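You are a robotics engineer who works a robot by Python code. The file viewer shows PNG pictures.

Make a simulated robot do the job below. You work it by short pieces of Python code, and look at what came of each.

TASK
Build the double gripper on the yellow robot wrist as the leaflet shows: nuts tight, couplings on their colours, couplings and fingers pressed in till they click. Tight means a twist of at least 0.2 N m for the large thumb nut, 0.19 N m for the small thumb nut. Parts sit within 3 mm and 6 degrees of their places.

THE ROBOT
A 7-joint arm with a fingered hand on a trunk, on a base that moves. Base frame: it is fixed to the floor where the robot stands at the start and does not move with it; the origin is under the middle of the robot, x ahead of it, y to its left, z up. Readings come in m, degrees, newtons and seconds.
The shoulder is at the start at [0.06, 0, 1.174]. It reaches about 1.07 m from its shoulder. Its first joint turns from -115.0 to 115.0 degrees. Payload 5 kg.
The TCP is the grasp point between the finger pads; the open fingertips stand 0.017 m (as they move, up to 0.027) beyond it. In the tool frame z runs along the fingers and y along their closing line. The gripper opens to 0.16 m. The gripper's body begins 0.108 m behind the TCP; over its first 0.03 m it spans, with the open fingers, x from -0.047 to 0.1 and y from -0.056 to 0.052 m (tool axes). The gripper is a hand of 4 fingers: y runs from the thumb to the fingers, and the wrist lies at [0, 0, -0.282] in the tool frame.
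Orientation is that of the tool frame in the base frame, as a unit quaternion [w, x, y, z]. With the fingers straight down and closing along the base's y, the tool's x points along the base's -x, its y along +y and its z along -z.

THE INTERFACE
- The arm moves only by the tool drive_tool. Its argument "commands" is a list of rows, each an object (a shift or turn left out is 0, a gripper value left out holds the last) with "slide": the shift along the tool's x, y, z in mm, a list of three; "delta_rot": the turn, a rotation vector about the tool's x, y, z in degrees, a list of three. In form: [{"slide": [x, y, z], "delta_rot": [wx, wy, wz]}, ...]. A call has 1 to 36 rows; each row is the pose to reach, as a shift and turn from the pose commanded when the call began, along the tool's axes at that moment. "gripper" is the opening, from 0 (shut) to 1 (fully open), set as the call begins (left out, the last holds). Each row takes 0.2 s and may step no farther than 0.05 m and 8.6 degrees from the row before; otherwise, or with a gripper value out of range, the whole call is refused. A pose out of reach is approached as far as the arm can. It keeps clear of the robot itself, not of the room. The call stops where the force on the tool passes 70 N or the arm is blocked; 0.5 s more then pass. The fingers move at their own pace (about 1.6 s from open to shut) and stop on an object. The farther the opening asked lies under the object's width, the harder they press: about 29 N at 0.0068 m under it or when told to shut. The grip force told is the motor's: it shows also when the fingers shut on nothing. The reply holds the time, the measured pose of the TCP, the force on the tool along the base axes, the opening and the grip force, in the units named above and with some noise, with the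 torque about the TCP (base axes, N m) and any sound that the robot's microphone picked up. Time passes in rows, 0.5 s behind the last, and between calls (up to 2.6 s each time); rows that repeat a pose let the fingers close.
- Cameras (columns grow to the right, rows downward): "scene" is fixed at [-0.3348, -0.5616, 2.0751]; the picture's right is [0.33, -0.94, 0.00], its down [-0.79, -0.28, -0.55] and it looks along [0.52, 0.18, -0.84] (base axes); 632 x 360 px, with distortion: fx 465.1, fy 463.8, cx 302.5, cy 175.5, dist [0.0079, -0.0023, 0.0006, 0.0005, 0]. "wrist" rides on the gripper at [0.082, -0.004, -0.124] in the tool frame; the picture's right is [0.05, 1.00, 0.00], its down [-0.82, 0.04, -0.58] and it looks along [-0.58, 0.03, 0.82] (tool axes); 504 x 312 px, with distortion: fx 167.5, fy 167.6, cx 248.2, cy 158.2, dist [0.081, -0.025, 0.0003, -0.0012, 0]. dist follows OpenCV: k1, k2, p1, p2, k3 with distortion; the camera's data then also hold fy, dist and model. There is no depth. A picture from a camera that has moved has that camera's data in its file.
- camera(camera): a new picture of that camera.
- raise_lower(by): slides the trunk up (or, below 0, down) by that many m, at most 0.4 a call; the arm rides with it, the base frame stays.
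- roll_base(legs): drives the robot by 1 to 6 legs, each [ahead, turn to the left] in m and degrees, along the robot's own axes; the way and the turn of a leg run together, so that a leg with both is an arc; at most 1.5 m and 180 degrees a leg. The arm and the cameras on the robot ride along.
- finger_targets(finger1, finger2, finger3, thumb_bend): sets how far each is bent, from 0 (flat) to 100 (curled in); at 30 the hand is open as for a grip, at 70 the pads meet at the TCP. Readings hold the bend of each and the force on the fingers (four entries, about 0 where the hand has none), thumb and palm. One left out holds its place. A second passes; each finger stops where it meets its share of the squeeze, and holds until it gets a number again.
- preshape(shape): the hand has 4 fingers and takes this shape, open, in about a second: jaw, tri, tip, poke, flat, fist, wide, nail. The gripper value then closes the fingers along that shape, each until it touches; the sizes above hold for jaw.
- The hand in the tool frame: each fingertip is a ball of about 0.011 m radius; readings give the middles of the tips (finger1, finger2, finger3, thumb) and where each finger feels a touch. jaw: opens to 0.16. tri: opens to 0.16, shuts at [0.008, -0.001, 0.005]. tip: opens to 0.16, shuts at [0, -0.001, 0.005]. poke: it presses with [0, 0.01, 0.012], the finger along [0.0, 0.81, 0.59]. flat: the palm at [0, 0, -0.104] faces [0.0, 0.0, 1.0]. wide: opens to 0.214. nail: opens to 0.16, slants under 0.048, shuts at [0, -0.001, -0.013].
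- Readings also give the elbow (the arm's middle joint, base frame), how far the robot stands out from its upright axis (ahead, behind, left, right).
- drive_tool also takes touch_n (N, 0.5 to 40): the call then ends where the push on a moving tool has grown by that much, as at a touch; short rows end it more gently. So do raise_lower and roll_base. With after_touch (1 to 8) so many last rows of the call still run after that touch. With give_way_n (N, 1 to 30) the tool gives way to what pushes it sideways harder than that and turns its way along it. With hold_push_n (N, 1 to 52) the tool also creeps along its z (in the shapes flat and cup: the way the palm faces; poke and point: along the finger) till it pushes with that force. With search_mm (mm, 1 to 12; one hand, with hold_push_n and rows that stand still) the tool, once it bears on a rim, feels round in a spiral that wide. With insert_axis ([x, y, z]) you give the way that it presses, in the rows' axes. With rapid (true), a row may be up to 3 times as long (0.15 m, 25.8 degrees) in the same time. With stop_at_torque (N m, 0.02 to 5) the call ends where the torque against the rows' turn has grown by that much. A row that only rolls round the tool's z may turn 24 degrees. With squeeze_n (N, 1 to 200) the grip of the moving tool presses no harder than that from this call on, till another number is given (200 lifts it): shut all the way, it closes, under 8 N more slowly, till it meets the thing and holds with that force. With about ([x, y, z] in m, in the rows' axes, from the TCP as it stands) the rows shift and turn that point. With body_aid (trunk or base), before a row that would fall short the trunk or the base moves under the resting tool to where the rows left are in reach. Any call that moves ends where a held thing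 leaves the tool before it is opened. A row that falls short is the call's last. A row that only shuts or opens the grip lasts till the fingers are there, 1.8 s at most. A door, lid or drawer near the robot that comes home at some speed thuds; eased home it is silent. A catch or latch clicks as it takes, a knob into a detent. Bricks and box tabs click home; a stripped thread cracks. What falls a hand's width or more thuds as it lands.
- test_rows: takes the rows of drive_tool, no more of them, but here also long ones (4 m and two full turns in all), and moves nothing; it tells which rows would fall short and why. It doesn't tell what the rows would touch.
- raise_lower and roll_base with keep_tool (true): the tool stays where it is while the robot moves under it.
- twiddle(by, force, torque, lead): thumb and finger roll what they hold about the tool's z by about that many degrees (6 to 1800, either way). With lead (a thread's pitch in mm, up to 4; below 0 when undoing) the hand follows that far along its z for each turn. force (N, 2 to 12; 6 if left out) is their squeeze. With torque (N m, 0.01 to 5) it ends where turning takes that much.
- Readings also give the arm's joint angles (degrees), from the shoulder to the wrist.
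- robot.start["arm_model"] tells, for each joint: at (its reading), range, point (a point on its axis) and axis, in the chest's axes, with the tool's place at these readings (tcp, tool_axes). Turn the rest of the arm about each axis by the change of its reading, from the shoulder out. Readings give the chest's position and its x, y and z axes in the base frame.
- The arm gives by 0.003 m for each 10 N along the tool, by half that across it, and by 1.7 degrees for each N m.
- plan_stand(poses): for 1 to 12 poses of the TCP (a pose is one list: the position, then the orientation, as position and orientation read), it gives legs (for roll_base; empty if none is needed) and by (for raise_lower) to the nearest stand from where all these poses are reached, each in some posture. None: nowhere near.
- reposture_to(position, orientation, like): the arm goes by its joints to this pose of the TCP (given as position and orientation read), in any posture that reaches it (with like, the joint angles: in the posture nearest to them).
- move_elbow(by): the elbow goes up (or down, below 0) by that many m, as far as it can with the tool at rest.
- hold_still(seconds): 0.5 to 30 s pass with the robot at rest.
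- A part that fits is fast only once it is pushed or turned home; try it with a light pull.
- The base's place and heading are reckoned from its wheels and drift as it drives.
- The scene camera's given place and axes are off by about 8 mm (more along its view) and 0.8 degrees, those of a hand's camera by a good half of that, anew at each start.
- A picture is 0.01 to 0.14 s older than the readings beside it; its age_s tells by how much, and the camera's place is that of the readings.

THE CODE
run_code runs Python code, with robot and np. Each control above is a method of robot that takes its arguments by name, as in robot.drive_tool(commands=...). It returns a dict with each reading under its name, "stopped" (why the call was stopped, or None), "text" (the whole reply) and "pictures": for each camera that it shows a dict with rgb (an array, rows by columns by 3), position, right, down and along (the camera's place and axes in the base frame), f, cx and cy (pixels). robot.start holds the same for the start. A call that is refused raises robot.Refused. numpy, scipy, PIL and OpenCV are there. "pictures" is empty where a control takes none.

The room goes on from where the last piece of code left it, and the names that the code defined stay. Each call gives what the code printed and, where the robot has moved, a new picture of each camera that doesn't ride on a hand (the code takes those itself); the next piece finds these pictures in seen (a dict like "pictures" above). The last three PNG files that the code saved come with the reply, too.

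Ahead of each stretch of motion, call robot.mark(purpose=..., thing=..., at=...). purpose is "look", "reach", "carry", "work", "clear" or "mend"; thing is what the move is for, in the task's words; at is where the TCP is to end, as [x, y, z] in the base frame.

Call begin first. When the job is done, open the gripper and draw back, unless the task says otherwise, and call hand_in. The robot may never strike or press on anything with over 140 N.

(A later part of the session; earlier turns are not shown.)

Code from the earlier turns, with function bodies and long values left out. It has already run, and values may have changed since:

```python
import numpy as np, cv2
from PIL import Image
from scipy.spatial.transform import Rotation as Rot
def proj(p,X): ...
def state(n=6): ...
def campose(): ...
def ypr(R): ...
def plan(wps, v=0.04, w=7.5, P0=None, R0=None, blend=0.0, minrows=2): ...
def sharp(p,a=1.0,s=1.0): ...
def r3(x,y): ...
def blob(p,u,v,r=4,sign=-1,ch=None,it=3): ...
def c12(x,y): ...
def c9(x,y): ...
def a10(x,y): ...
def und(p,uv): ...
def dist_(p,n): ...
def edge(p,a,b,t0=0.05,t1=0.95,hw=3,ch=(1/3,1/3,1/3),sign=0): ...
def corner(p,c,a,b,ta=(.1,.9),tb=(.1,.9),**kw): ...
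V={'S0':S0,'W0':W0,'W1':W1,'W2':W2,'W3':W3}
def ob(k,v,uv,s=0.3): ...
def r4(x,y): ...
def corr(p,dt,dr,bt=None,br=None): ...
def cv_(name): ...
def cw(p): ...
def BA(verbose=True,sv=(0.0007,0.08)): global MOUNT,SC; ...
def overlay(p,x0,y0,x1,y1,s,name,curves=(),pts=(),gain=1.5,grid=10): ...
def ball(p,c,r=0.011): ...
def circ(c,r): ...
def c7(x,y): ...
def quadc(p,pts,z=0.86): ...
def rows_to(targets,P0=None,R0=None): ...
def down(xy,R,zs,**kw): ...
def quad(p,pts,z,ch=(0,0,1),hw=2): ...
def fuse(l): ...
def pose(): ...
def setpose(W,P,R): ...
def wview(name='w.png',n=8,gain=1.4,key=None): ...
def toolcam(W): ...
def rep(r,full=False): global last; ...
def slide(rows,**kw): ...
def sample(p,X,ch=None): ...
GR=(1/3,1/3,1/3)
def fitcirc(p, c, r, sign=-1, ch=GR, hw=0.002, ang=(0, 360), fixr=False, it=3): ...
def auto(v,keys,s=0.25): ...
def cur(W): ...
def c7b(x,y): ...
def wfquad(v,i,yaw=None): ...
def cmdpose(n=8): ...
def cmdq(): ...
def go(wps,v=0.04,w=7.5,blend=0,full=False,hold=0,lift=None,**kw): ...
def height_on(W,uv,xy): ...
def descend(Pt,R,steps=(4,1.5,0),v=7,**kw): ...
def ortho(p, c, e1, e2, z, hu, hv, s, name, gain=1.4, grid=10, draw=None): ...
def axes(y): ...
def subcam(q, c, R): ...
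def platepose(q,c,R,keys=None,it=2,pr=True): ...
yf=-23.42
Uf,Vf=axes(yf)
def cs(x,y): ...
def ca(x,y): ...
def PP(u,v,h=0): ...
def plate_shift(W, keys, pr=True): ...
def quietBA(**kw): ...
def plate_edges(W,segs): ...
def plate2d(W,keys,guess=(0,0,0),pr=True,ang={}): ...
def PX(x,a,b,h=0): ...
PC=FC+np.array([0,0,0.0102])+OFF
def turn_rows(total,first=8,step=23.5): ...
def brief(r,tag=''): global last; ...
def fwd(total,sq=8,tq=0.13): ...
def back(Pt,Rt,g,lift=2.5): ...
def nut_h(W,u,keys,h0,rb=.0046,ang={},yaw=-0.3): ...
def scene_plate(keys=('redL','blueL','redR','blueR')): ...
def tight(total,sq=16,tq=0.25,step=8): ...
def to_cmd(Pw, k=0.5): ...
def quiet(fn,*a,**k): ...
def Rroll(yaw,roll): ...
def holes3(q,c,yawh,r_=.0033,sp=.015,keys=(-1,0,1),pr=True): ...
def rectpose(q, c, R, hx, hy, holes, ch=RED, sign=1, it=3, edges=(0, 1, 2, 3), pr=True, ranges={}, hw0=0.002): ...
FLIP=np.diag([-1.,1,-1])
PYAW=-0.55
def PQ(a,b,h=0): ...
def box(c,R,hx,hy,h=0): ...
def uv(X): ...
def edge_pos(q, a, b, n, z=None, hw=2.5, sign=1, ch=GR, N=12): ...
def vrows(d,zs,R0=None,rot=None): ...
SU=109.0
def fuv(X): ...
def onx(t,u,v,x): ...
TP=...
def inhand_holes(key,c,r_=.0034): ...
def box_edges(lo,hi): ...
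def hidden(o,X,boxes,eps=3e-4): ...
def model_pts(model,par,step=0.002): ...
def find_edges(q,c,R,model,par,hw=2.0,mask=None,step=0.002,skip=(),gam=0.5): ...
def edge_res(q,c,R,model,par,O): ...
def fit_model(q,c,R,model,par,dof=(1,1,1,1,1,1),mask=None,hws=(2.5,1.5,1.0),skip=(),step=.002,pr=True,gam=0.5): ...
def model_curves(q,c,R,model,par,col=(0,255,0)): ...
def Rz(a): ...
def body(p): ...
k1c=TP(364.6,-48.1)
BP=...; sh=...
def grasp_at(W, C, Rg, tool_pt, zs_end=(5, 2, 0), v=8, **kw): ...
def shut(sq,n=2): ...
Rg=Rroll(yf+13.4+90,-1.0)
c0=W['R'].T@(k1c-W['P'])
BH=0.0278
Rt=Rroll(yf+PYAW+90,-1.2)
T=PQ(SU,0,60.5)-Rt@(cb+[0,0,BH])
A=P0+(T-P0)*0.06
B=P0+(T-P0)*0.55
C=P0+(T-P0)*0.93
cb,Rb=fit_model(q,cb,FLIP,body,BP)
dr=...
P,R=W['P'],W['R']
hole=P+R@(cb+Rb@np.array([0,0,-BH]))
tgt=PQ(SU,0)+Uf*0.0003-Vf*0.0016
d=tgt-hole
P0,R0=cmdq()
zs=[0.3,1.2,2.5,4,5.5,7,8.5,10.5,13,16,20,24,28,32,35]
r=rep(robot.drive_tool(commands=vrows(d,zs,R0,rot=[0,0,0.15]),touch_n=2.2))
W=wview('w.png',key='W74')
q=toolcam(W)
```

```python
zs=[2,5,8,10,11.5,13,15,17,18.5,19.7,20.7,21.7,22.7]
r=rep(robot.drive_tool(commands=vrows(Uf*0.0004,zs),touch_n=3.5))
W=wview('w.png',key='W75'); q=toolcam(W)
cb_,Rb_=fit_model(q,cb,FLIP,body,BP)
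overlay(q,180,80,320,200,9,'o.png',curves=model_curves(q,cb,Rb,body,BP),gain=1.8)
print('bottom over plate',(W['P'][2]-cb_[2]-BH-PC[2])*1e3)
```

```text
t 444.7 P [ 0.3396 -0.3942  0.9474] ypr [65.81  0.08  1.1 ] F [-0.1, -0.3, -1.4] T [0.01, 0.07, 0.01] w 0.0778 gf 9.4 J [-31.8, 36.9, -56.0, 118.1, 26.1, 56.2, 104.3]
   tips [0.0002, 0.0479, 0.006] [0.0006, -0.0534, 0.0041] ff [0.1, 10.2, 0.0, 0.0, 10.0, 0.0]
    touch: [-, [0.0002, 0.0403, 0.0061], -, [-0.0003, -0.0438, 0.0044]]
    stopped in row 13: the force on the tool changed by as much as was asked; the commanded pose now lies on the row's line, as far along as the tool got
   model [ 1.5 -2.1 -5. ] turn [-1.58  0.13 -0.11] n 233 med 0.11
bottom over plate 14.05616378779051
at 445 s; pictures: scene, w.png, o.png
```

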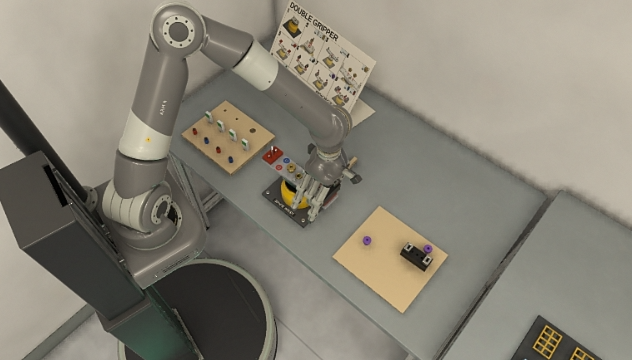

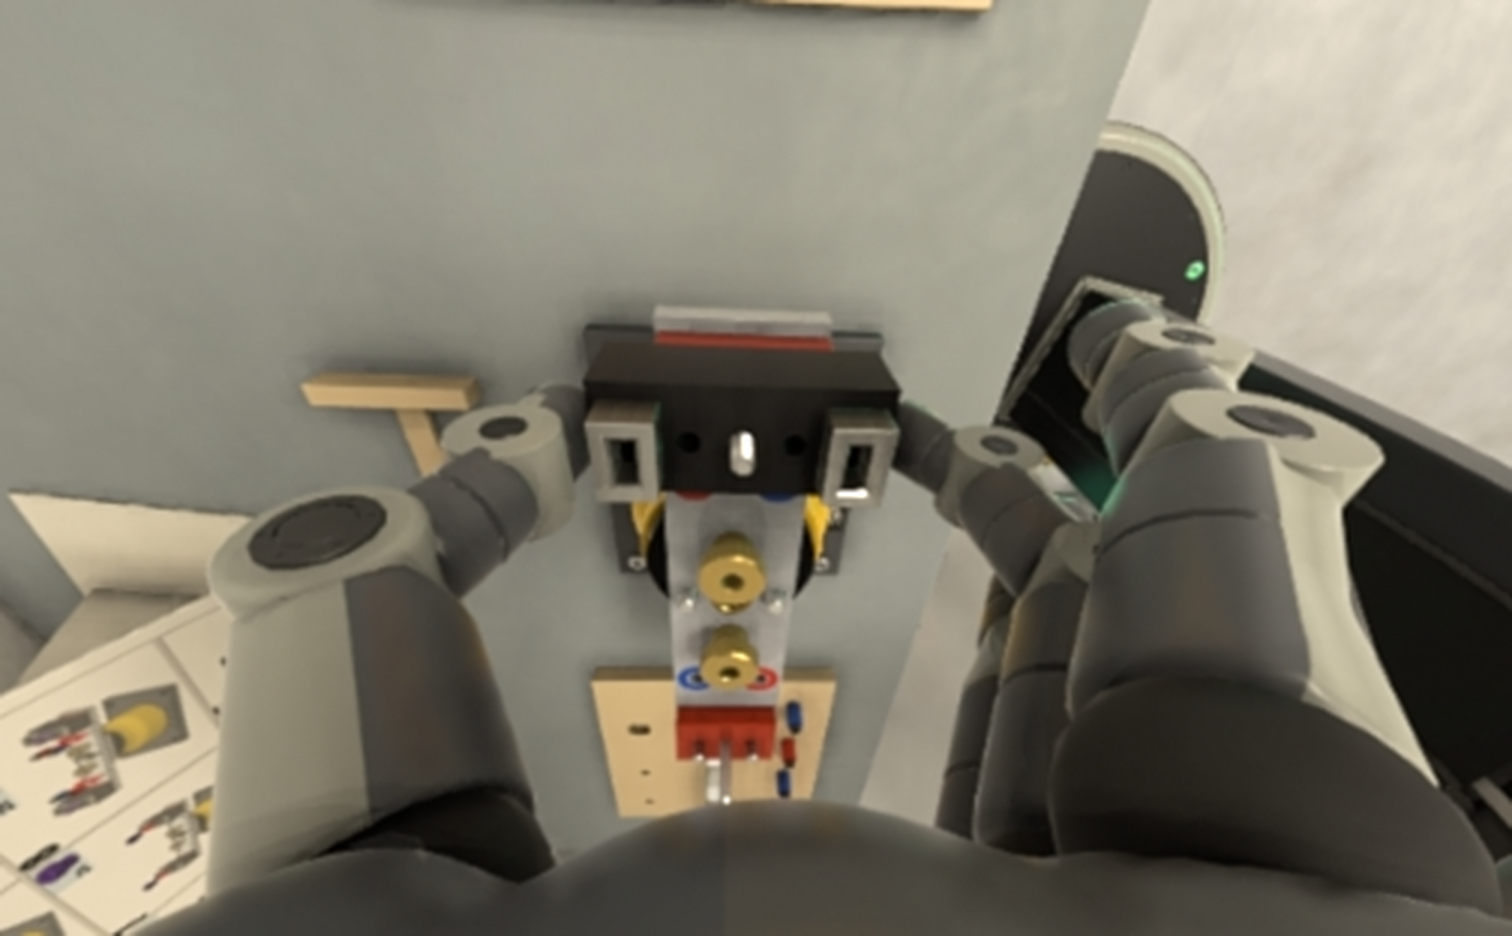

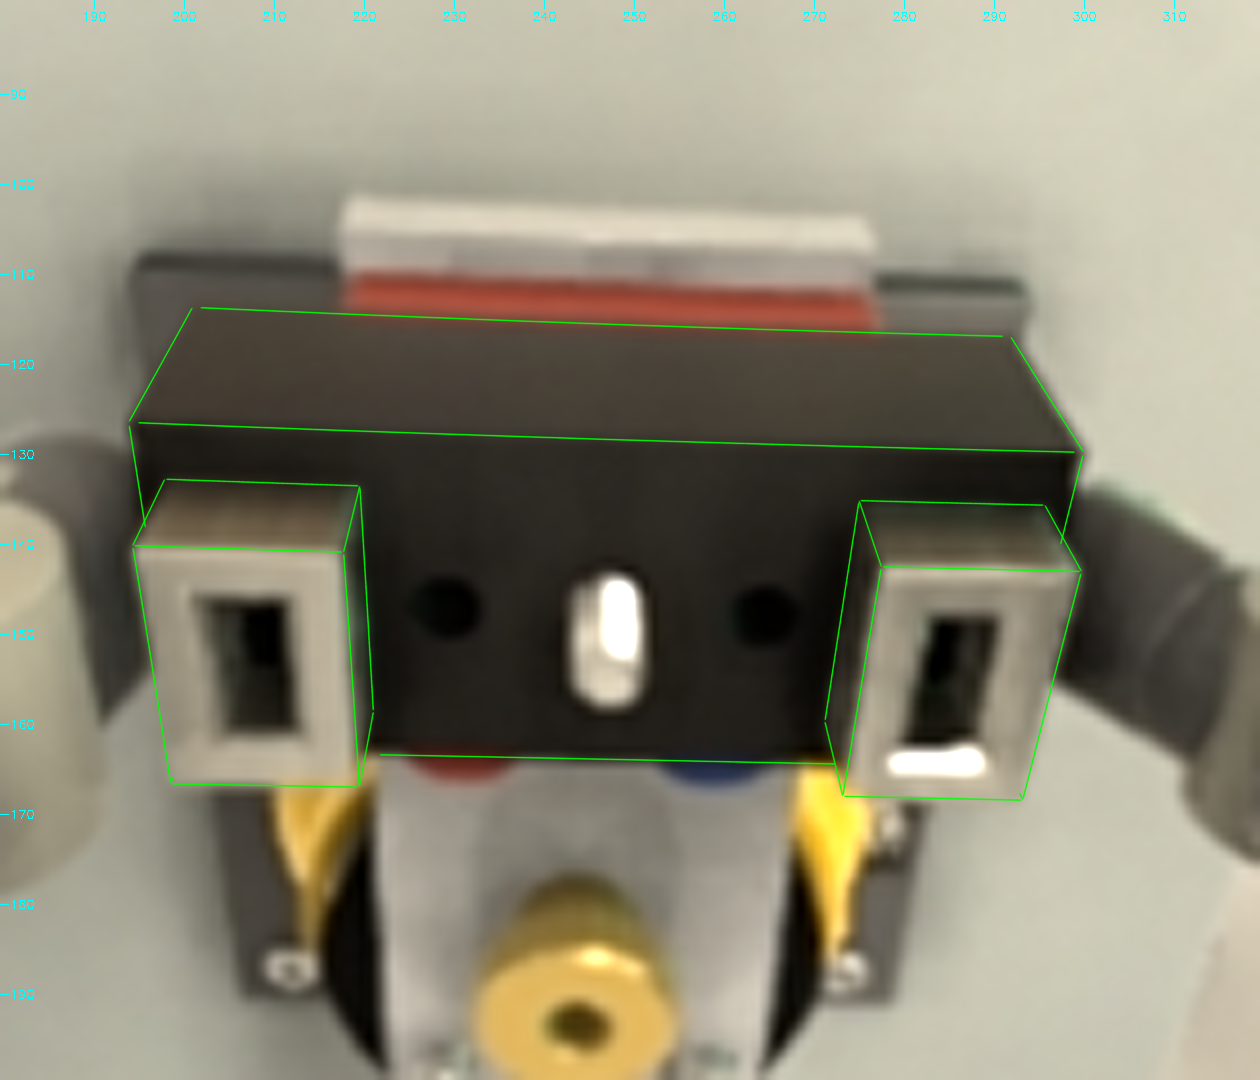

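```python
r=rep(robot.drive_tool(commands=vrows(np.zeros(3),[1,2,3,3.8]),touch_n=4))
W=wview(None,key='W76'); q=toolcam(W)
cb_,Rb_=fit_model(q,cb,FLIP,body,BP)
overlay(q,180,80,320,200,9,'o.png',curves=model_curves(q,cb_,Rb_,body,BP),gain=1.8)
print('bottom over plate',(W['P'][2]-cb_[2]-BH-PC[2])*1e3)
# second body from the last views
k2c=np.array([0.2807,-0.6875,.8348]); 
for key in ['W61','W71','W72']:
    c_,R_=fit_model(cw(V[key]),k2c,Rz(yf+1.7),body,BP,dof=(1,1,.1,0,0,1),hws=(4,2.5,1.5,1)); print(fuv(c_).round(1))
```

```text
t 445.8 P [ 0.3398 -0.3942  0.9472] ypr [65.81  0.08  1.1 ] F [-0.3, -1.2, -0.2] T [0.02, 0.01, 0.0] w 0.0778 gf 10.4 J [-31.8, 37.0, -56.0, 118.1, 26.1, 56.2, 104.3]
   tips [0.0002, 0.0479, 0.006] [0.0006, -0.0534, 0.0041] ff [0.0, 9.9, 0.1, 0.1, 10.3, 0.0]
    touch: [-, [0.0005, 0.0398, 0.0058], -, [-0.0002, -0.0441, 0.0033]]
    stopped in row 3: the force on the tool changed by as much as was asked; the commanded pose now lies on the row's line, as far along as the tool got
   model [ 1.6 -2.2 -5.1] turn [-1.53  0.13 -0.1 ] n 234 med 0.14
bottom over plate 14.060716041217503
   model [ 277.8 -688.9  837.3] turn [-0.   -0.   -0.05] n 202 med 0.12
[402.5  57.5 837.3]
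   model [ 278.9 -688.2  835. ] turn [-0.   -0.   -0.22] n 196 med 0.13
[401.4  58.4 835. ]
   model [ 277.2 -686.9  836.5] turn [-0.    0.   -0.15] n 153 med 0.08
[400.9  56.3 836.5]
at 446 s; pictures: scene, o.png
```

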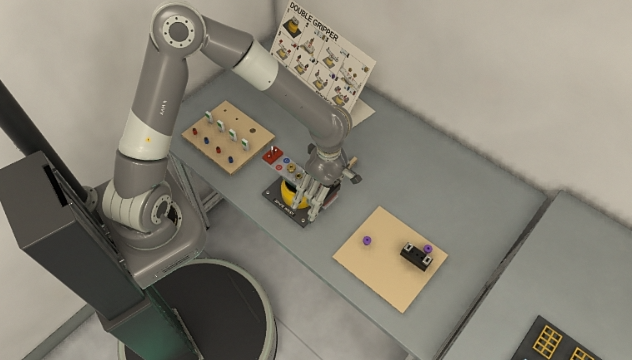

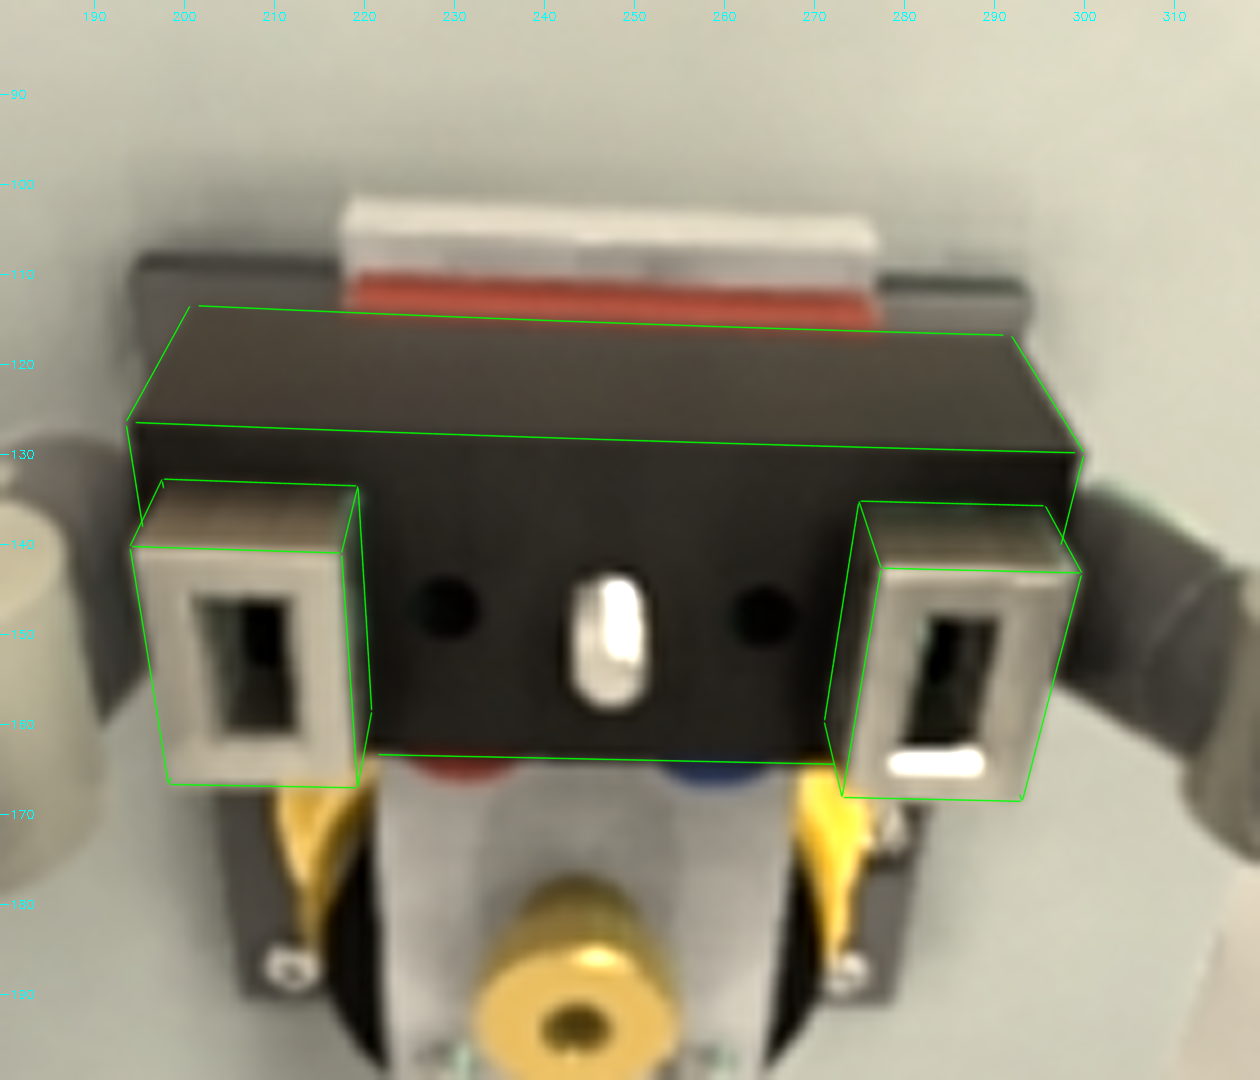

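```python
P0,R0=cmdq()
k2c=TP(401.5,57.5); k2c[2]=0.835
H=k2c.copy(); H[2]=0.866
robot.mark(purpose='reach',thing='second black gripper body',at=[float(H[0]),float(H[1]),0.831])
Rg=Rroll(yf+1.6+180,-1.1)
A=P0+(H-P0)*0.04; A[2]=0.998
B=P0+(H-P0)*0.42; B[2]=0.992
C=P0+(H-P0)*0.94; C[2]=0.90
r=go([(A,Rroll(68,-1)),(B,Rroll(105,-1)),(C,Rroll(153,-1)),(H,Rg)],v=0.028,w=7.5,blend=1.5,lift=[0,3,14,32],gripper=0.6)
W=wview('w.png',key='W77',gain=1.6); q=cw(W)
k2c,k2R=fit_model(q,k2c,Rz(yf+1.6),body,BP,dof=(1,1,.05,0,0,1),hws=(4,2.5,1.5,1)); print(fuv(k2c))
overlay(q,180,80,320,180,10,'o.png',curves=model_curves(q,k2c,k2R,body,BP),gain=1.8)
```

```text
t 451.0 P [ 0.2777 -0.6876  0.8665] ypr [ 1.5805e+02 -1.4000e-01  1.1000e+00] F [-0.4, 0.3, 0.0] T [0.01, 0.0, -0.02] w 0.0963 gf 0.0 J [20.4, 60.1, -24.5, 68.9, 7.4, 64.8, 10.3]
   tips [0.0002, 0.058, 0.0058] [0.0001, -0.0617, 0.0034] ff [0.0, 0.0, 0.0, 0.0, 0.0, 0.0]
    err to target (mm) [-0.4  0.3  0.5]
   model [ 281.2 -687.2  835.6] turn [-0.  -0.  -0.3] n 228 med 0.21
[399.61295865  60.11022728 835.64330534]
at 451 s; pictures: scene, w.png, o.png
```

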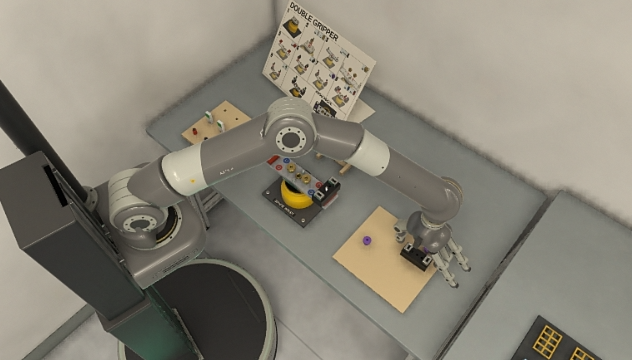

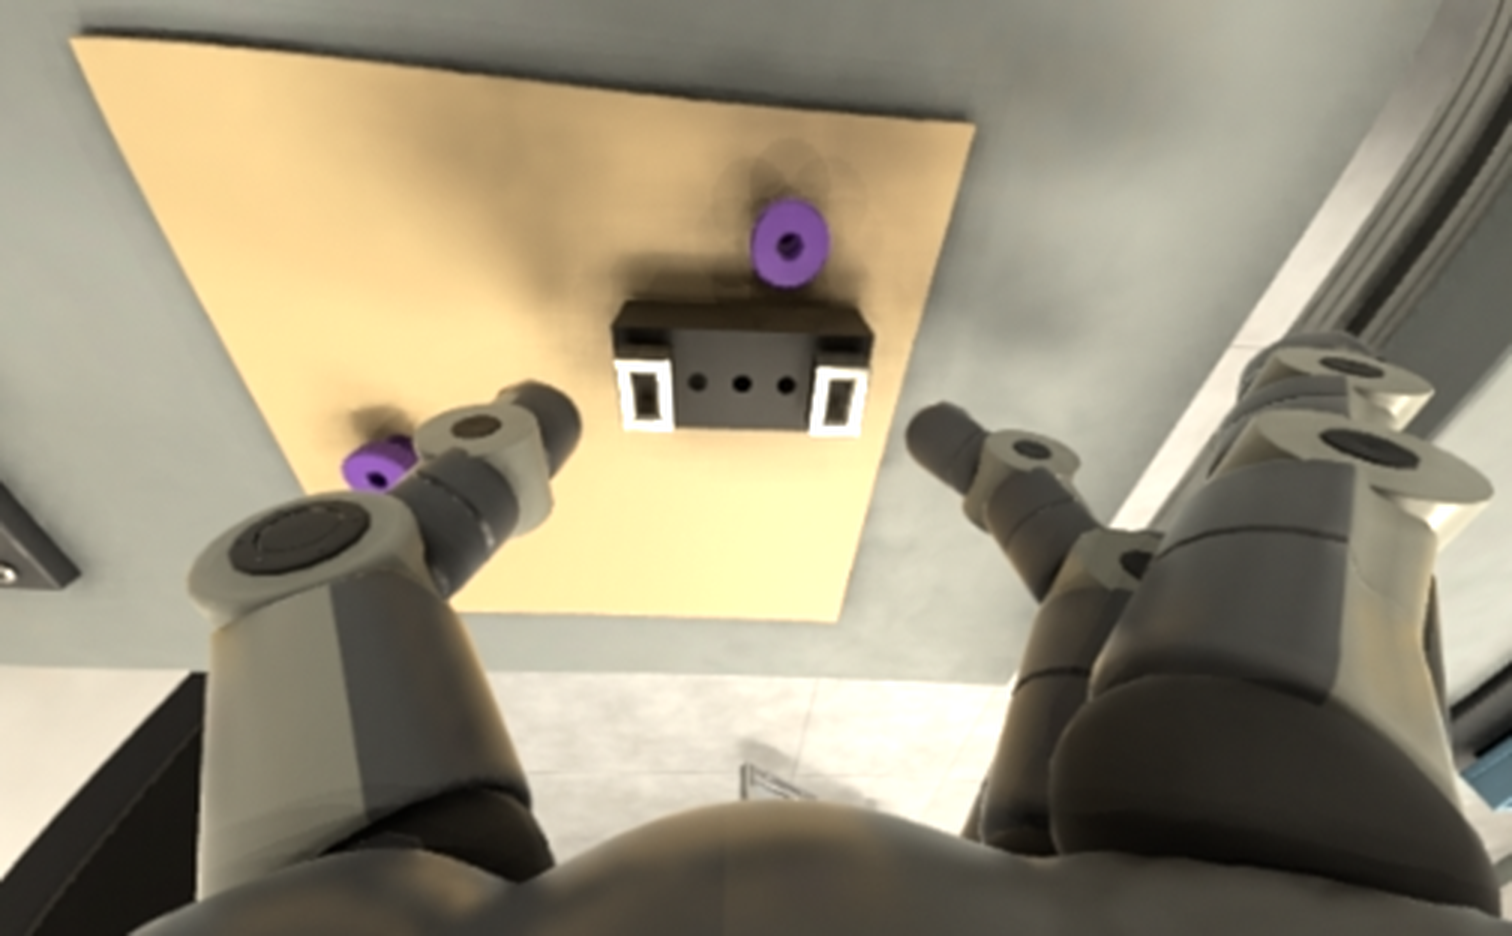

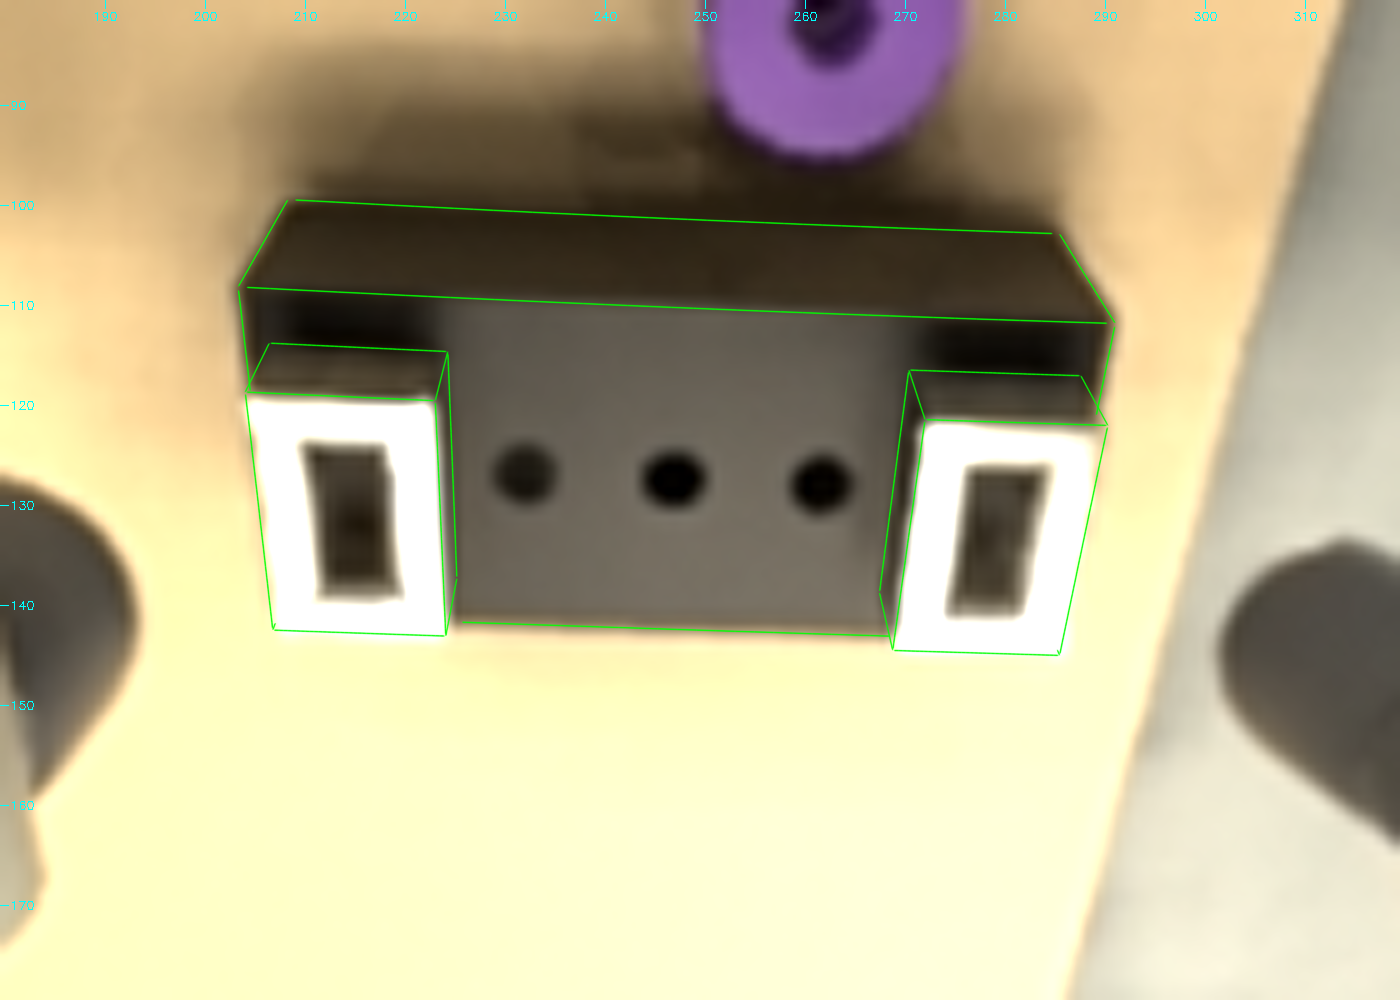

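```python
W=V['W77']; C=k2c-[0,0,.0095]
Rg=Rroll(yf+1.3+180,-1.2)
r=grasp_at(W,C,Rg,[-0.0003,-0.0016,0.0055],gripper=0.57,touch_n=3)
assert not r['stopped']
r=shut(10)
W=wview(None,key='W78',gain=1.6); q=toolcam(W)
c0=W['R'].T@(k2c-W['P']); print(c0*1e3)
cb,Rb=fit_model(q,c0,FLIP,body,BP)
assert 0.075<last['grip_width']<0.082 and np.abs(cb).max()<0.008
P0,R0=cmdq(); BH=0.0293
Rt=Rroll(yf+PYAW-90,-1.3)
T=PQ(-SU,0,60.5)-Rt@(cb+[0,0,BH])
robot.mark(purpose='carry',thing='second black gripper body',at=[float(T[0]),float(T[1]),0.947])
A=P0+(T-P0)*0.04; A[2]=0.92
B=P0+(T-P0)*0.36; B[2]=1.018
C=P0+(T-P0)*0.95; C[2]=1.016
r=go([(A,Rroll(161,-1.2)),(B,Rroll(190,-1.2)),(C,Rroll(243,-1.3)),(T,Rt)],v=0.032,w=6,blend=2,lift=[3,10,22])
W=wview('w.png',key='W79',gain=1.5); q=toolcam(W)
cb,Rb=fit_model(q,cb,FLIP,body,BP)
overlay(q,180,80,320,200,10,'o.png',curves=model_curves(q,cb,Rb,body,BP),gain=1.8)
q=cw(W)
dr=[(circ(PQ(-SU,v_,12),0.003),(0,255,0)) for v_ in(-15,0,15)]+[(np.array([PQ(-91,28,12),PQ(-SU-18,28,12),PQ(-SU-18,-28,12),PQ(-91,-28,12)]),(255,0,255))]
ortho(q,PP(-110,0),Uf,Vf,PC[2]+.012,30,36,14,'o2.png',draw=dr,gain=1.3)
print('far',edge_pos(q,PQ(-113,28,12),PQ(-125,28,12),Vf,sign=-1,hw=3.5,ch=(1,-.5,-.5)),'near',edge_pos(q,PQ(-113,-28,12),PQ(-125,-28,12),Vf,hw=3.5,ch=(1,-.5,-.5)))
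print('body in world',Rot.from_matrix(W['R']@Rb).as_euler('ZYX',degrees=True).round(2),'want',yf+PYAW-90)
```

```text
shift [ 3.3 -1.1  0. ] down 34.8 rot [-0.1 -0.2  0.2]
t 453.1 P [ 0.2817 -0.6898  0.8318] ypr [ 1.5794e+02 -4.0000e-02  1.1200e+00] F [0.0, 0.0, -0.5] T [0.02, 0.0, 0.01] w 0.0906 gf 0.2 J [20.8, 63.6, -23.7, 67.3, 8.8, 62.3, 11.4]
   tips [0.0002, 0.0559, 0.0053] [0.0001, -0.0571, 0.0045] ff [0.0, 0.0, 0.0, 0.1, 0.0, 0.0]
t 454.6 P [ 0.282  -0.6898  0.8317] ypr [ 1.5794e+02 -4.0000e-02  1.1100e+00] F [0.0, -0.1, -1.0] T [0.01, 0.0, 0.03] w 0.0782 gf 9.9 J [20.8, 63.6, -23.7, 67.3, 8.8, 62.3, 11.4]
   tips [-0.0002, 0.0495, 0.0062] [-0.0003, -0.0535, 0.0035] ff [0.0, 9.2, 0.0, 0.0, 9.5, 0.0]
    mean force: [-0.15, 0.29, 0.02]
    touch: [-, [-0.0001, 0.0416, 0.0051], -, [0.0, -0.0439, 0.0045]]
[-1.61541565 -1.98902299 -3.9918667 ]
   model [-0.8 -1.1 -4.5] turn [-1.14  0.27 -0.03] n 232 med 0.18
t 459.8 P [ 0.4311 -0.1946  0.996 ] ypr [-1.1384e+02 -4.0000e-02  1.4900e+00] F [-0.5, 0.3, -3.1] T [0.01, 0.02, 0.04] w 0.0948 gf 10.0 J [-15.8, 11.8, -2.5, 126.7, -11.5, 46.6, -11.6]
   tips [-0.0002, 0.0495, 0.0062] [-0.0003, -0.0535, 0.0035] ff [0.1, 9.5, 0.1, 0.0, 9.5, 0.1]
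    touch: [-, [0.0005, 0.042, 0.006], -, [0.0, -0.0419, 0.0037]]
    err to target (mm) [0.9 1.5 0.1]
   model [-1.2 -0.8 -4.3] turn [-1.7   2.25  0.25] n 220 med 0.16
far (np.float64(-0.04375000000000018), np.float64(-0.08076923076923097)) near (np.float64(-0.4812500000000002), np.float64(0.5317307692307693))
body in world [-113.57    2.21   -0.21] want -113.97
at 460 s; pictures: scene, w.png, o.png, o2.png
```

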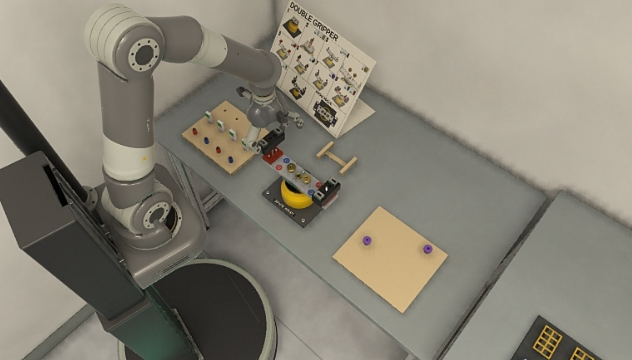

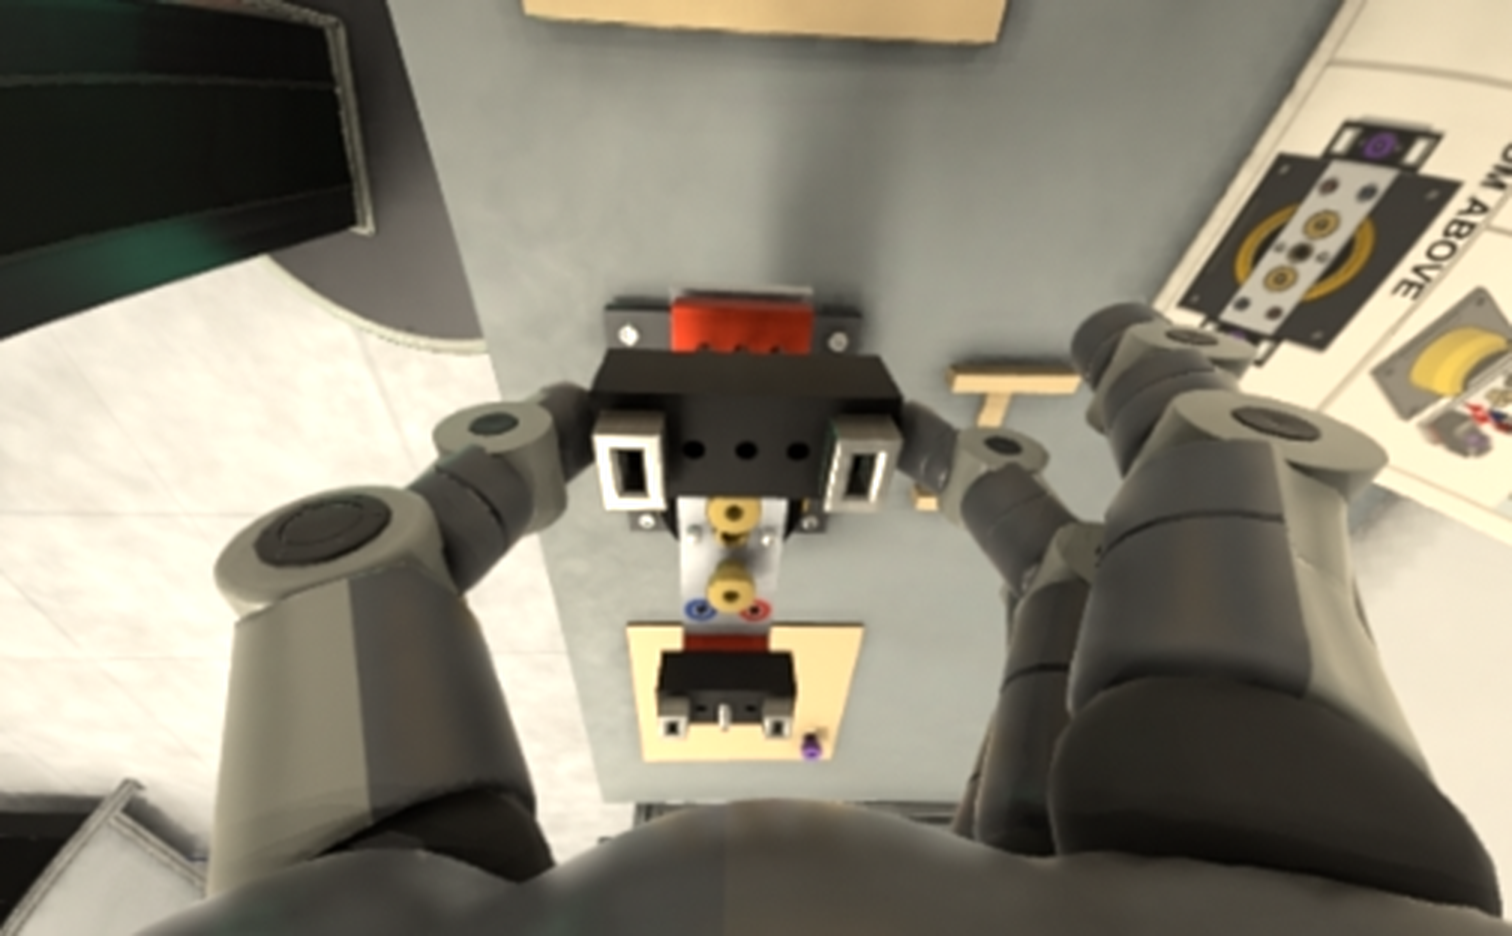

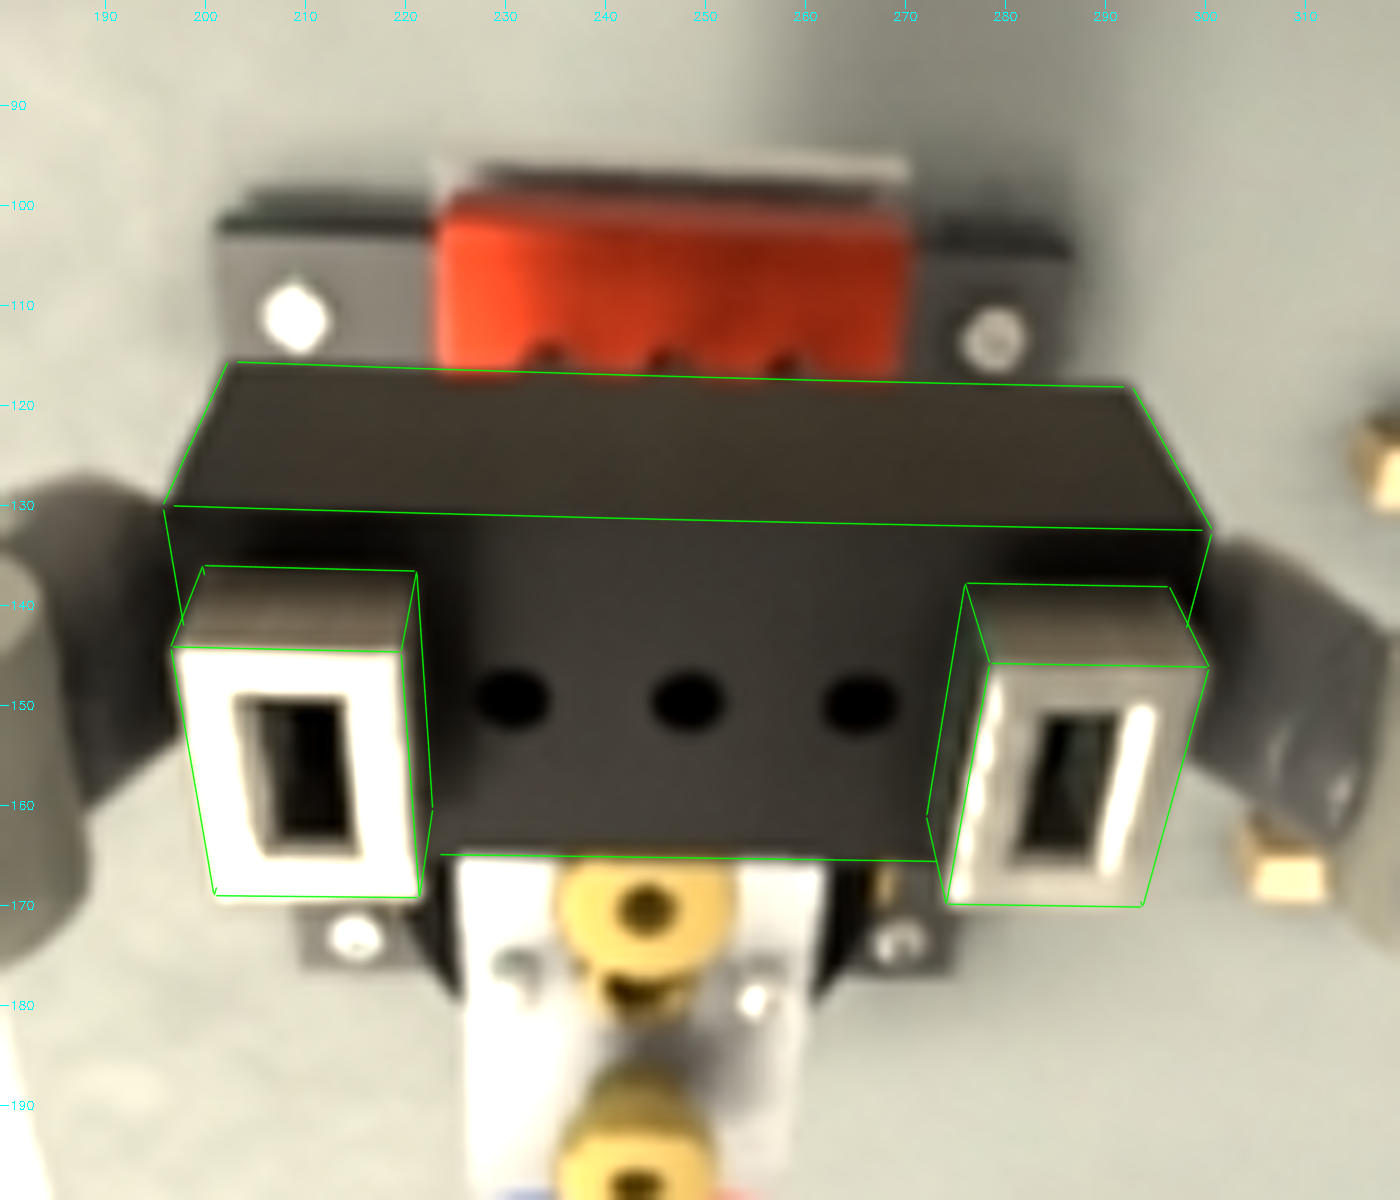

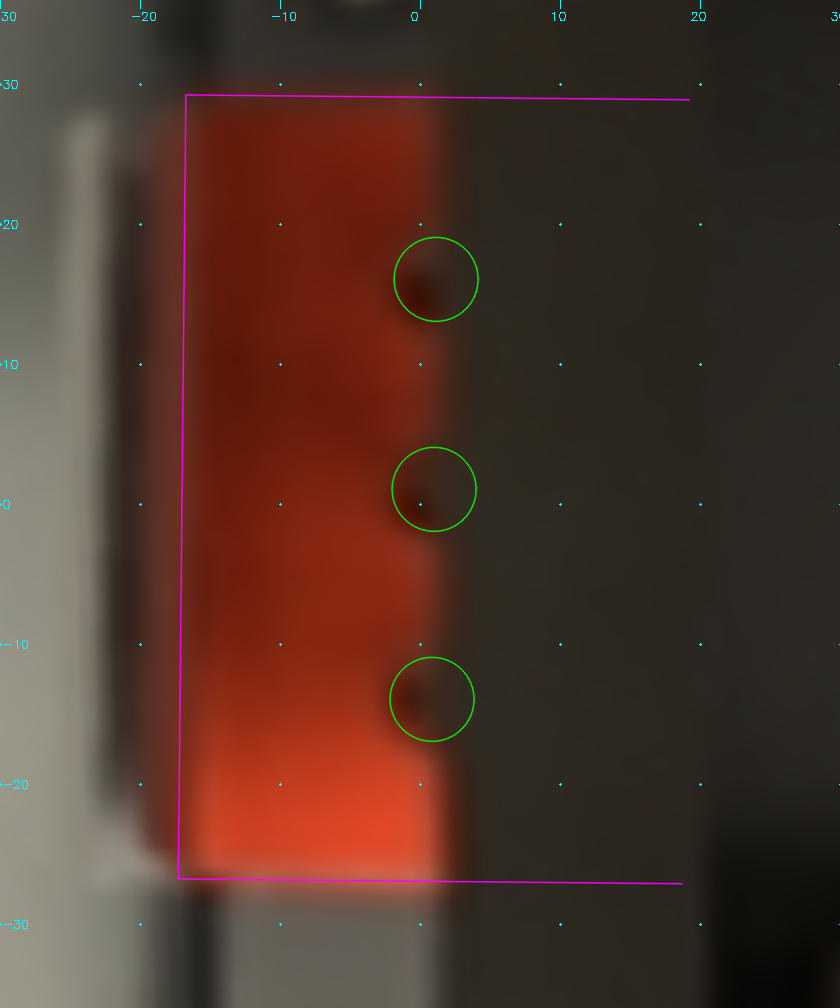

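```python
W=V['W79']; P,R=W['P'],W['R']
Rwant=Rz(yf+PYAW-90)@Rb.T; rot=np.degrees(Rot.from_matrix(R.T@Rwant).as_rotvec())*np.array([.5,.8,.8]); print(rot)
Rn=R@Rot.from_rotvec(np.radians(rot)).as_matrix()
hole=P+Rn@(cb+Rb@np.array([0,0,-BH])); tgt=PQ(-SU,0)+Uf*0.0004-Vf*0.0003
d=tgt-hole; print('d uv',d@Uf*1e3,d@Vf*1e3,'height',-d[2]*1e3); d[2]=0
P0,R0=cmdq()
zs=[0.3,1.2,2.5,4,5.5,7,8.5,10.5,13,16,20,24,28,32,35,37,39,41,43,45,46.5,47.5,48.5,49.5,50.5]
r=rep(robot.drive_tool(commands=vrows(d,zs,R0,rot=rot),touch_n=3.5))
W=wview('w.png',key='W80'); q=toolcam(W)
cb_,Rb_=fit_model(q,cb,FLIP,body,BP)
overlay(q,180,80,320,200,9,'o.png',curves=model_curves(q,cb_,Rb_,body,BP),gain=1.8)
print('bottom over plate',(W['P'][2]-cb_[2]-BH-PC[2])*1e3)
```

```text
[-0.10590021 -1.77423449  0.27713999]
d uv 2.0749768614311512 -0.09674530262854873 height 60.465501203889715
t 465.4 P [ 0.4297 -0.198   0.9463] ypr [-114.4    -1.69    1.88] F [1.8, 2.5, 0.6] T [-0.02, -0.1, 0.01] w 0.095 gf 10.5 J [-16.8, 17.4, -2.8, 128.7, -11.4, 37.3, -5.8]
   tips [-0.0002, 0.0495, 0.0062] [0.0, -0.0522, 0.0042] ff [0.1, 10.1, 0.0, 0.0, 9.4, 0.0]
    touch: [-, [0.0002, 0.0422, 0.0065], -, [0.0006, -0.0417, 0.0039]]
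    stopped in row 25: the force on the tool changed by as much as was asked; the commanded pose now lies on the row's line, as far along as the tool got
   model [-0.8 -0.7 -4.5] turn [-1.22  2.07  0.35] n 218 med 0.15
bottom over plate 11.028480911960514
at 465 s; pictures: scene, w.png, o.png
```

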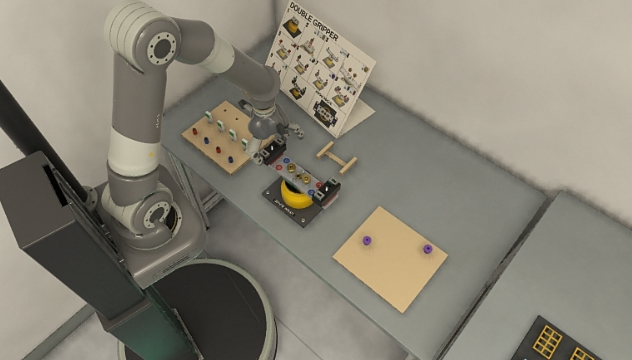

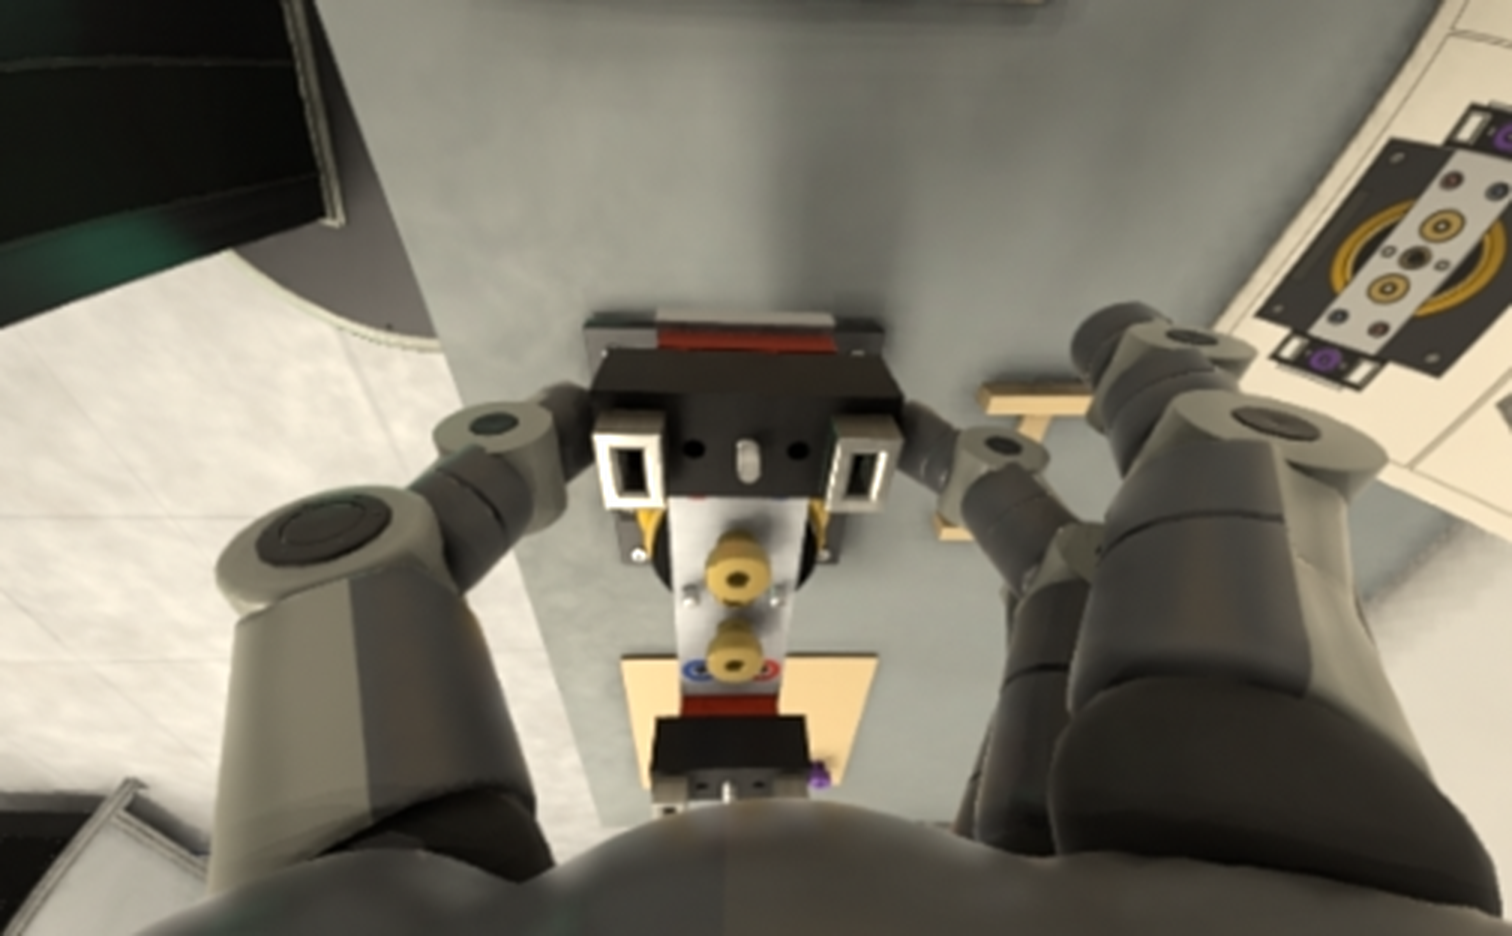

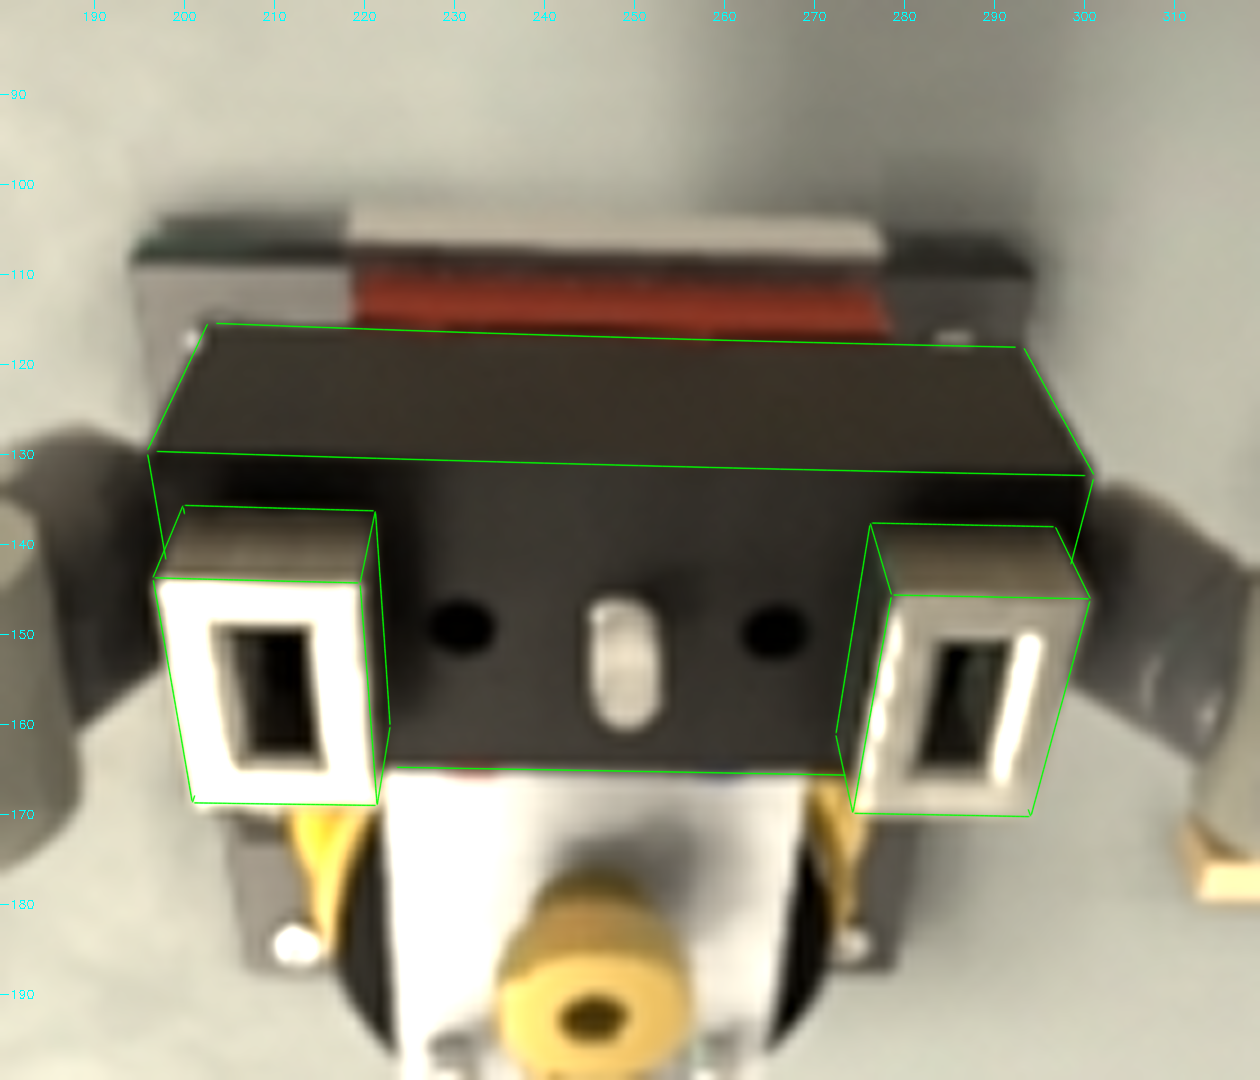

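```python
def nut_curves(c,r1=.012,h1=.010,r2=.0075,H=.0207,rb=.0033):
    return [(circ(c,r1),(0,255,0)),(circ(c-[0,0,h1],r1),(0,255,255)),(circ(c-[0,0,H],r2),(255,255,0)),(circ(c,rb),(0,255,0))]
pu1=np.array([0.2861,-0.5409,.8269]); pu2=np.array([0.3133,-0.7152,.8269])
PUR=(0.3,-1,0.9)
ims=[]
for key,c in [('W72',pu1),('W63',pu1),('W71',pu1),('W77',pu2),('W71',pu2),('W61',pu2)]:
    q=cw(V[key]); cc,rr,e=fitcirc(q,c,.0033,-1,GR,hw=.004); cc,rr,e=fitcirc(q,cc,rr,-1,GR,hw=.0012); print(key,cc.round(4),fuv(cc).round(1),round(rr*1e3,2),round(e,2))
    u_,v_=proj(q,cc-[0,0,.008])[0]; x0=int(np.clip(u_-25,0,454)); y0=int(np.clip(v_-25,0,262))
    overlay(q,x0,y0,x0+50,y0+50,12,'o.png',curves=nut_curves(cc),gain=1.8); ims.append(np.array(Image.open('o.png')))
Image.fromarray(np.vstack([np.hstack(ims[:3]),np.hstack(ims[3:])])).save('o.png')
```

```text
W72 [ 0.2849 -0.5396  0.8269] [262.7   4.7 826.9] 3.11 0.35
W63 [ 0.2853 -0.5417  0.8269] [264.5   6.  826.9] 3.28 0.42
W71 [ 0.2852 -0.5423  0.8269] [265.1   6.1 826.9] 3.19 0.34
W77 [ 0.3143 -0.7146  0.8269] [411.6 101.3 826.9] 3.75 0.22
W71 [ 0.3132 -0.7154  0.8269] [412.8 100.7 826.9] 3.69 0.21
W61 [ 0.314  -0.7157  0.8269] [412.7 101.5 826.9] 3.59 0.34
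at 465 s; pictures: o.png
```

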